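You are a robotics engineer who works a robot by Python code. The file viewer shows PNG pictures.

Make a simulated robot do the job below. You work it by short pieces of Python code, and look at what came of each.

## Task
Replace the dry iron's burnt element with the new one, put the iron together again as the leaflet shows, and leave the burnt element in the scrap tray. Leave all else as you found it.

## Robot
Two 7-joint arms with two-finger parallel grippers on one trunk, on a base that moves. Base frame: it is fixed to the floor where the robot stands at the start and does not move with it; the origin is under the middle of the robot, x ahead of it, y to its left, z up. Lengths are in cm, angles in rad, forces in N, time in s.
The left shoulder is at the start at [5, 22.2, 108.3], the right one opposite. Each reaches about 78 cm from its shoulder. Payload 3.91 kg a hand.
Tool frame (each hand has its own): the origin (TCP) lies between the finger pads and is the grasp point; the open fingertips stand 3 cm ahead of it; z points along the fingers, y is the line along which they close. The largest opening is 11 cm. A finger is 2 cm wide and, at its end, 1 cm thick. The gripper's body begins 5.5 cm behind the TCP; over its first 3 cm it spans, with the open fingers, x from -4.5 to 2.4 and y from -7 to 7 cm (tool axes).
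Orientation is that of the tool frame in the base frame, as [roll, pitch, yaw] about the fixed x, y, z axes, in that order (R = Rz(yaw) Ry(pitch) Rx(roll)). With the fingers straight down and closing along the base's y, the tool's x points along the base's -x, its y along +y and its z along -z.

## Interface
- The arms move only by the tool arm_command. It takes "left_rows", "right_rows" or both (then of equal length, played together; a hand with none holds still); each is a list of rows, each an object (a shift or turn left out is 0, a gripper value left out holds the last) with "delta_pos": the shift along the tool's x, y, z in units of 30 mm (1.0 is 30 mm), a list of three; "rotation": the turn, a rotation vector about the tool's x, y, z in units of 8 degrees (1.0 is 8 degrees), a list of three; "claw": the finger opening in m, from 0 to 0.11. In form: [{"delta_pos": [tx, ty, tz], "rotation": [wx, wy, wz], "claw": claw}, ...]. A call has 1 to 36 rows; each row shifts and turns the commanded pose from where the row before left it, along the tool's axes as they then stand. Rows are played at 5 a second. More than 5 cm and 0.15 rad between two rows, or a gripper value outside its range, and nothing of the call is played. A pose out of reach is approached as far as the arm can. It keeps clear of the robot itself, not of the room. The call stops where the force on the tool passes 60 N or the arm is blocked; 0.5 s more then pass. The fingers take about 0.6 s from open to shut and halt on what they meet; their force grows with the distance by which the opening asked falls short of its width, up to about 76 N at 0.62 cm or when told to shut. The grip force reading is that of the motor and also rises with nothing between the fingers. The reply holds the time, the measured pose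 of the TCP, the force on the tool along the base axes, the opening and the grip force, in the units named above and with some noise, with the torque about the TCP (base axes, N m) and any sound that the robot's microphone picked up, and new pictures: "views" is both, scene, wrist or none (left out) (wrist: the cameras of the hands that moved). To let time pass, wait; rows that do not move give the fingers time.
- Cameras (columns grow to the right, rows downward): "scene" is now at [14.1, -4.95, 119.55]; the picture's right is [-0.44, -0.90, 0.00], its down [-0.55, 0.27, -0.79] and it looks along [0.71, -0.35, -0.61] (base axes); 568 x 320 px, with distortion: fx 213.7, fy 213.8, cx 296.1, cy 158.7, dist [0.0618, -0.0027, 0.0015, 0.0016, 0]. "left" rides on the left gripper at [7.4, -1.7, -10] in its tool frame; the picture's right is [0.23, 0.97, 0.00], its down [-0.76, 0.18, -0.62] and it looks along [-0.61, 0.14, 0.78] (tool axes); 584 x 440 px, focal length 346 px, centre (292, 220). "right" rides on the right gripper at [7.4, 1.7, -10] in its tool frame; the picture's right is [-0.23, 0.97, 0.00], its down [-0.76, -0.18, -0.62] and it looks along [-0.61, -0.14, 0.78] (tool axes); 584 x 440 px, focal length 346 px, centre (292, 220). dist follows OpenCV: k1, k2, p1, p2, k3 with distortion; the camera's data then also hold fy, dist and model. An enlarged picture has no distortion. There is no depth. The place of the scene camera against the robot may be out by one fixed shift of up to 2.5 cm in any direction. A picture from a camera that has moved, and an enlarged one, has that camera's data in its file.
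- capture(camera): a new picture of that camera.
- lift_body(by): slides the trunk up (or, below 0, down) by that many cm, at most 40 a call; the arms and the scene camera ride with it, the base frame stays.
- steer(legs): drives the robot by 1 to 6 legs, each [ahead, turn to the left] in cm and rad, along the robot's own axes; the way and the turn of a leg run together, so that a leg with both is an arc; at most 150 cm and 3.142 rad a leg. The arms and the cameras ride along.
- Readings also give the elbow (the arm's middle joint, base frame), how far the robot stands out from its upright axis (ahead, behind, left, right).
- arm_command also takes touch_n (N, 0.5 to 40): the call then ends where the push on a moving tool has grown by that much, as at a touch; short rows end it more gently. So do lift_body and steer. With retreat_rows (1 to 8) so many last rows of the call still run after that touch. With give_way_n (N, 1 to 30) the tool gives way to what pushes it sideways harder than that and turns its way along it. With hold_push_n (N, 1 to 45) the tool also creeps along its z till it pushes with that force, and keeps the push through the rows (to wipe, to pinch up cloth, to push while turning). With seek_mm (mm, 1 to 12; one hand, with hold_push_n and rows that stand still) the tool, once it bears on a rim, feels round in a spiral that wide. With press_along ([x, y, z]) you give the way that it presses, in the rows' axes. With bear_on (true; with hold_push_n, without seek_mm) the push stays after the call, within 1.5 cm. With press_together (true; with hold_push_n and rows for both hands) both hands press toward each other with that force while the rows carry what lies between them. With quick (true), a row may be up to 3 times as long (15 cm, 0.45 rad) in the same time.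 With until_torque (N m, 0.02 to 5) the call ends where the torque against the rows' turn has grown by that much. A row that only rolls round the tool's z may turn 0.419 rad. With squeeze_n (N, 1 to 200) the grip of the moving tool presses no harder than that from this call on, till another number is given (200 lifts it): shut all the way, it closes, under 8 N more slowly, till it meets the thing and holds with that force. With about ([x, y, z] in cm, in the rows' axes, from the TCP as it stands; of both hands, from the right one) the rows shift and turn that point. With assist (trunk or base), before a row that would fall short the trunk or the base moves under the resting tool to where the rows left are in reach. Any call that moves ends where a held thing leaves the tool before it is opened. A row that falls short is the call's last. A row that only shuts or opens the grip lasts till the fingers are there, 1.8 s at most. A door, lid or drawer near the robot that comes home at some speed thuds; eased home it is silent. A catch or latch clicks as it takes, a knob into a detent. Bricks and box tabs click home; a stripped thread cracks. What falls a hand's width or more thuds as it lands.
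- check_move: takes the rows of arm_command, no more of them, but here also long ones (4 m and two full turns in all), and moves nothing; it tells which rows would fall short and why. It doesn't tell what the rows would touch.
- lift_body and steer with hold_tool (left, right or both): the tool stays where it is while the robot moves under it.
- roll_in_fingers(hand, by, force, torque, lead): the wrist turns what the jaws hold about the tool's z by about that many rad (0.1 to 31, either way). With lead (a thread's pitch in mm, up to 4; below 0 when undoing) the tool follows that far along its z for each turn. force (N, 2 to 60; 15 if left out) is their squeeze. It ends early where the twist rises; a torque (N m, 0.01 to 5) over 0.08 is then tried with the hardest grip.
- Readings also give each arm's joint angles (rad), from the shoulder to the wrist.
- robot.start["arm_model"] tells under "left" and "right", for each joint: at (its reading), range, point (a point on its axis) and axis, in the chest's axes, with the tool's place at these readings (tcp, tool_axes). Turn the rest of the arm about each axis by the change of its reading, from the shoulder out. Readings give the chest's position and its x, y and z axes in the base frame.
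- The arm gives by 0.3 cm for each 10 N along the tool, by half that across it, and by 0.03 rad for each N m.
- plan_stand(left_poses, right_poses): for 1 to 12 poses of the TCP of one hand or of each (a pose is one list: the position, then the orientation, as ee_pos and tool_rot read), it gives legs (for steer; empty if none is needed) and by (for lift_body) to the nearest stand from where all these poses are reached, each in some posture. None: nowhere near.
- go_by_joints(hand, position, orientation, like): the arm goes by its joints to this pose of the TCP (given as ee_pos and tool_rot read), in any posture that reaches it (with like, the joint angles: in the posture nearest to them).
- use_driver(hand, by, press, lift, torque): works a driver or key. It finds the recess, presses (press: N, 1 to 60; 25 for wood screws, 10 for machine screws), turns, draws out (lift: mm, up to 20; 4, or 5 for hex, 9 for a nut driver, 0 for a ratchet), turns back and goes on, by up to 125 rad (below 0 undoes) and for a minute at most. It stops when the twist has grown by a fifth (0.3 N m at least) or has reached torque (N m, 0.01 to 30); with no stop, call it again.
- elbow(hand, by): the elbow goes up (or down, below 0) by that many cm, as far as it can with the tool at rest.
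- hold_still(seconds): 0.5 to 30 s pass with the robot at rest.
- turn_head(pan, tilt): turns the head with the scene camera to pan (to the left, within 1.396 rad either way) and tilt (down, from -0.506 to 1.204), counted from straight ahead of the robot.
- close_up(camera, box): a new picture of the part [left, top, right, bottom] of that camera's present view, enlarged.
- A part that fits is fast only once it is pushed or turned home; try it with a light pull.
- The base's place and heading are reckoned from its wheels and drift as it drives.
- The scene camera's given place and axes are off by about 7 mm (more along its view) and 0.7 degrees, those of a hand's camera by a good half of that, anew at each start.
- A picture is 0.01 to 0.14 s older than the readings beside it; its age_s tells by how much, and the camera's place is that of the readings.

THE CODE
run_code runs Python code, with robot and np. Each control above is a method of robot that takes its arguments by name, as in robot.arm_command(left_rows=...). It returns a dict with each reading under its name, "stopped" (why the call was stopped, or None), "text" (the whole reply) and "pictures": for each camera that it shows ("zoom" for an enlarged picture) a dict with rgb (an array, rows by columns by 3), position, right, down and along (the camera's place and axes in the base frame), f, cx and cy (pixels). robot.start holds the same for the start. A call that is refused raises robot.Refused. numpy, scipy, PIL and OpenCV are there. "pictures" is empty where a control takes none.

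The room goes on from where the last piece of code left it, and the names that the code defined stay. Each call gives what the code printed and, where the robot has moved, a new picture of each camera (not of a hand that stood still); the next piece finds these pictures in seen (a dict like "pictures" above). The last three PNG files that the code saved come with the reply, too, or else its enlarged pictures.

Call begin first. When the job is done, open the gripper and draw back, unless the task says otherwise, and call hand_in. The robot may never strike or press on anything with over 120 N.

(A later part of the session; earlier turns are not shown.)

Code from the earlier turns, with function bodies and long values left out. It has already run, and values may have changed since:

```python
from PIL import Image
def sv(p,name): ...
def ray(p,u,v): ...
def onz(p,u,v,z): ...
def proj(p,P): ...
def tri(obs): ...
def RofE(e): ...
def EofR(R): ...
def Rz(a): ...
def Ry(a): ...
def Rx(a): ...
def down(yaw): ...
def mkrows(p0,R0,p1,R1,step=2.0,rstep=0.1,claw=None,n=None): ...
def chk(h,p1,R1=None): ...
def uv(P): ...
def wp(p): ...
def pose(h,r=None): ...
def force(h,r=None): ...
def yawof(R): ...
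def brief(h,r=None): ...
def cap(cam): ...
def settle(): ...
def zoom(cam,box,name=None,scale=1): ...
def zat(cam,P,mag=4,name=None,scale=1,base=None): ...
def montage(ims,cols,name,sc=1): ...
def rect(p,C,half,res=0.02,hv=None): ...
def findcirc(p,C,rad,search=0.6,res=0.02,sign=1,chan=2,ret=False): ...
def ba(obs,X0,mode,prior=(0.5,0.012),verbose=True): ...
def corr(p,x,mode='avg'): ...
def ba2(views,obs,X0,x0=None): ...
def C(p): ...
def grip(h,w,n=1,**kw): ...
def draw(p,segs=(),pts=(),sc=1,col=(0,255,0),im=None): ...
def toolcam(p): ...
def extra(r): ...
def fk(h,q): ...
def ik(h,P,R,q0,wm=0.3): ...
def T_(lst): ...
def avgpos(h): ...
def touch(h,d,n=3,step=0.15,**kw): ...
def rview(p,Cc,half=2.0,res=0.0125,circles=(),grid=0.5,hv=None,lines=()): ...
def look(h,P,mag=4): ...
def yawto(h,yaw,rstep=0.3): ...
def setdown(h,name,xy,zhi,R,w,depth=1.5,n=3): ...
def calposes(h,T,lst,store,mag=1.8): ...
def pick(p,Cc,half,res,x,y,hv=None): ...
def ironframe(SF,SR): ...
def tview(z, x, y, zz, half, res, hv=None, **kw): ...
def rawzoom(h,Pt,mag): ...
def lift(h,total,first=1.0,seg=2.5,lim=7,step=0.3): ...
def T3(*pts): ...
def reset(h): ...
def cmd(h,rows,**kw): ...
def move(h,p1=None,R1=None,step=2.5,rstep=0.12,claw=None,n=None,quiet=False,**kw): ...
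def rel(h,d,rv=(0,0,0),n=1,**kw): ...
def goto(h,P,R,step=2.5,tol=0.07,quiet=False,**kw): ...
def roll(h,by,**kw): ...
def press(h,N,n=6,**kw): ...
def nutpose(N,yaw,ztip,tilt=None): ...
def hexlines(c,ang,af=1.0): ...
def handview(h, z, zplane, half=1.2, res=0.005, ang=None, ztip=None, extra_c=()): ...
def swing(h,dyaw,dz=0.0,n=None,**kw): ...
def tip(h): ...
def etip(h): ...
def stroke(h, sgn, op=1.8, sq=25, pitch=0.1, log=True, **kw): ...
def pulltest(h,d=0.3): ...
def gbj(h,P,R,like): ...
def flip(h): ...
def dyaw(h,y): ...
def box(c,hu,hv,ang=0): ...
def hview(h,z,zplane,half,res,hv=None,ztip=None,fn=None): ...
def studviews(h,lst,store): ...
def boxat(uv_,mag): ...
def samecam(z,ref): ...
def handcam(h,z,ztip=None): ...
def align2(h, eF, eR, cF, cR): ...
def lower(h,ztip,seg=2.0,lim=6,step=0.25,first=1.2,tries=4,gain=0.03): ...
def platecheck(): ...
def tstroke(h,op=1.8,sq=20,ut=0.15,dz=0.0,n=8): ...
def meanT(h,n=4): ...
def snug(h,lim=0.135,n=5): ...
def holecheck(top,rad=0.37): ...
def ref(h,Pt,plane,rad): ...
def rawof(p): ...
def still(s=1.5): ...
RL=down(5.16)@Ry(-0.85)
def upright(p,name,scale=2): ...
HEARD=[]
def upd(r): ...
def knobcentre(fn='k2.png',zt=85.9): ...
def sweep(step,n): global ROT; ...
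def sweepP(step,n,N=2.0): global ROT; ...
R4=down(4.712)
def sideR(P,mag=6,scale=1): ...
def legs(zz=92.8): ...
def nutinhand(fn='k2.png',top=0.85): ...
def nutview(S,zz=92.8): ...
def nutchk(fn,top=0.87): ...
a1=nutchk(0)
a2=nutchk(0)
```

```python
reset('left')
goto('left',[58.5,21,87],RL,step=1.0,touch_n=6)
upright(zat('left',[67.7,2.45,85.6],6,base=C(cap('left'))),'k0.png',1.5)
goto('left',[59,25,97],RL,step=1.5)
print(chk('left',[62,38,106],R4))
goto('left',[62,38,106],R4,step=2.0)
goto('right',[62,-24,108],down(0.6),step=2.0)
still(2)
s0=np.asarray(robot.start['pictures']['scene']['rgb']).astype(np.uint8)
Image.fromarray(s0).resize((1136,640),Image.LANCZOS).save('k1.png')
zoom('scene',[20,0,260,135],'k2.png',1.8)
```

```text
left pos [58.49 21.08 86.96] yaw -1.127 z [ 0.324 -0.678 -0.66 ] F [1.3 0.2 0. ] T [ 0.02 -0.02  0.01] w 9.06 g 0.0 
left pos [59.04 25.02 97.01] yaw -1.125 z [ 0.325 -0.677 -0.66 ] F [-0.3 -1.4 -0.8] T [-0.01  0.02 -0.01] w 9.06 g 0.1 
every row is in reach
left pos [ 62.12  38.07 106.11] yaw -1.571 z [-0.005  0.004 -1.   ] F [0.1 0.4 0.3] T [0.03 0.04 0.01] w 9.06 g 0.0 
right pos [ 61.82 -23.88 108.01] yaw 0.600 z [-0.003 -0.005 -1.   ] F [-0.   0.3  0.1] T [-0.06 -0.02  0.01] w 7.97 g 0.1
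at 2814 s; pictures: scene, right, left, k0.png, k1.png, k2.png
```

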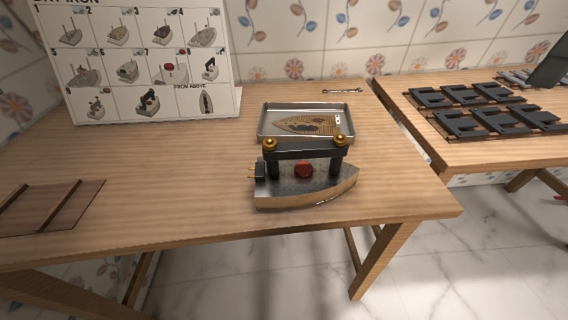

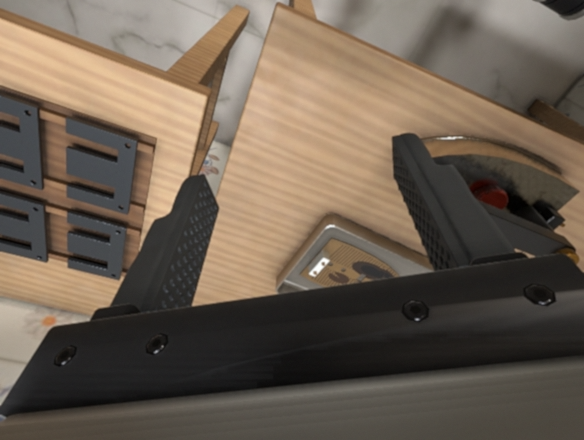

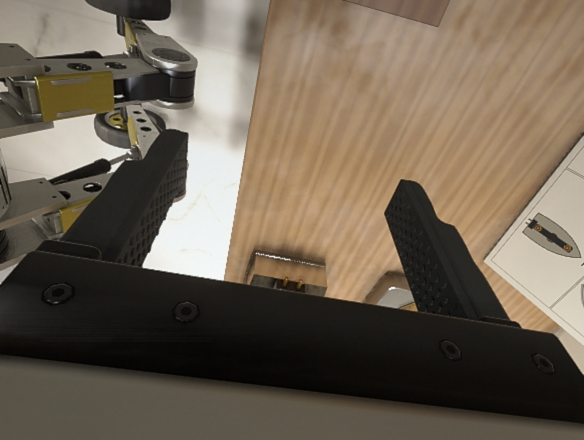

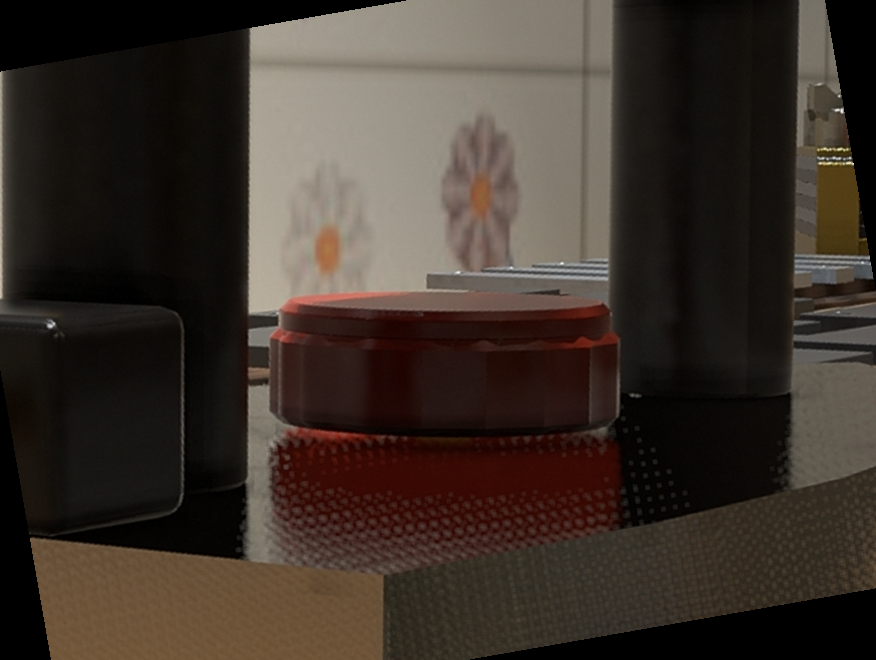

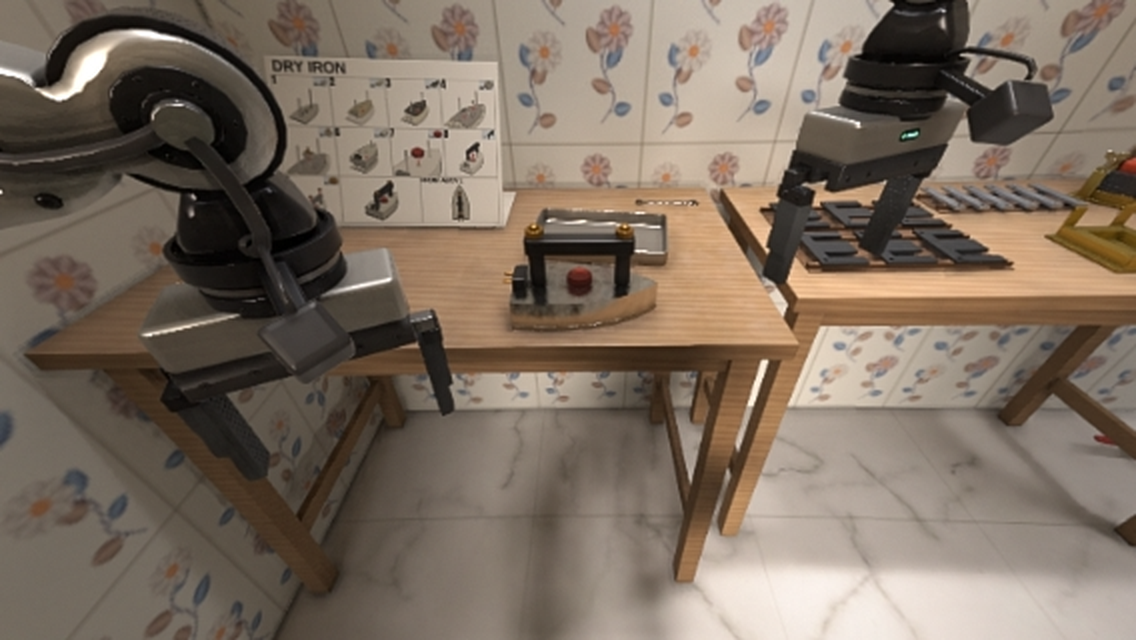

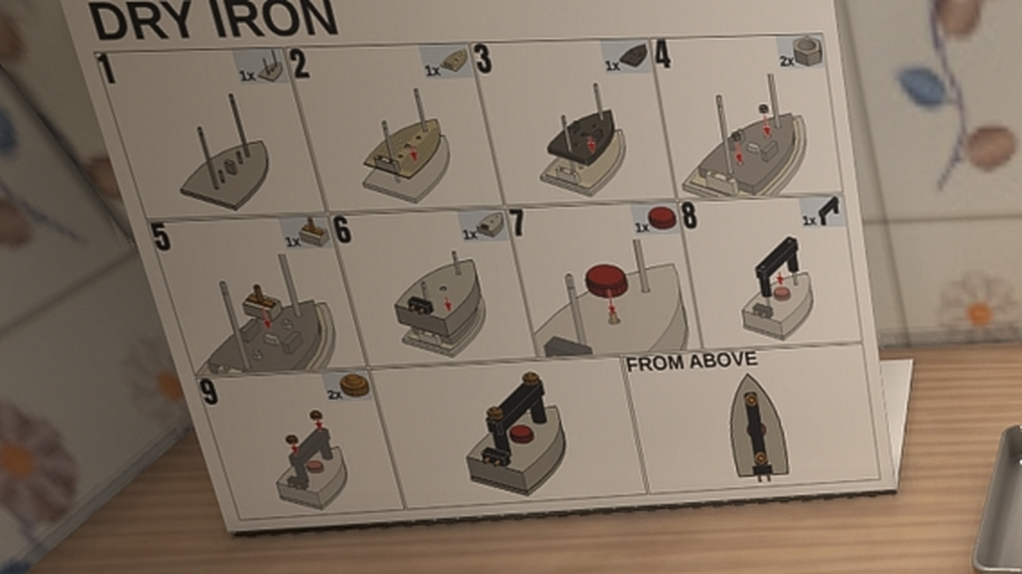

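Request:
hand_in()

```text
Handed in.
```

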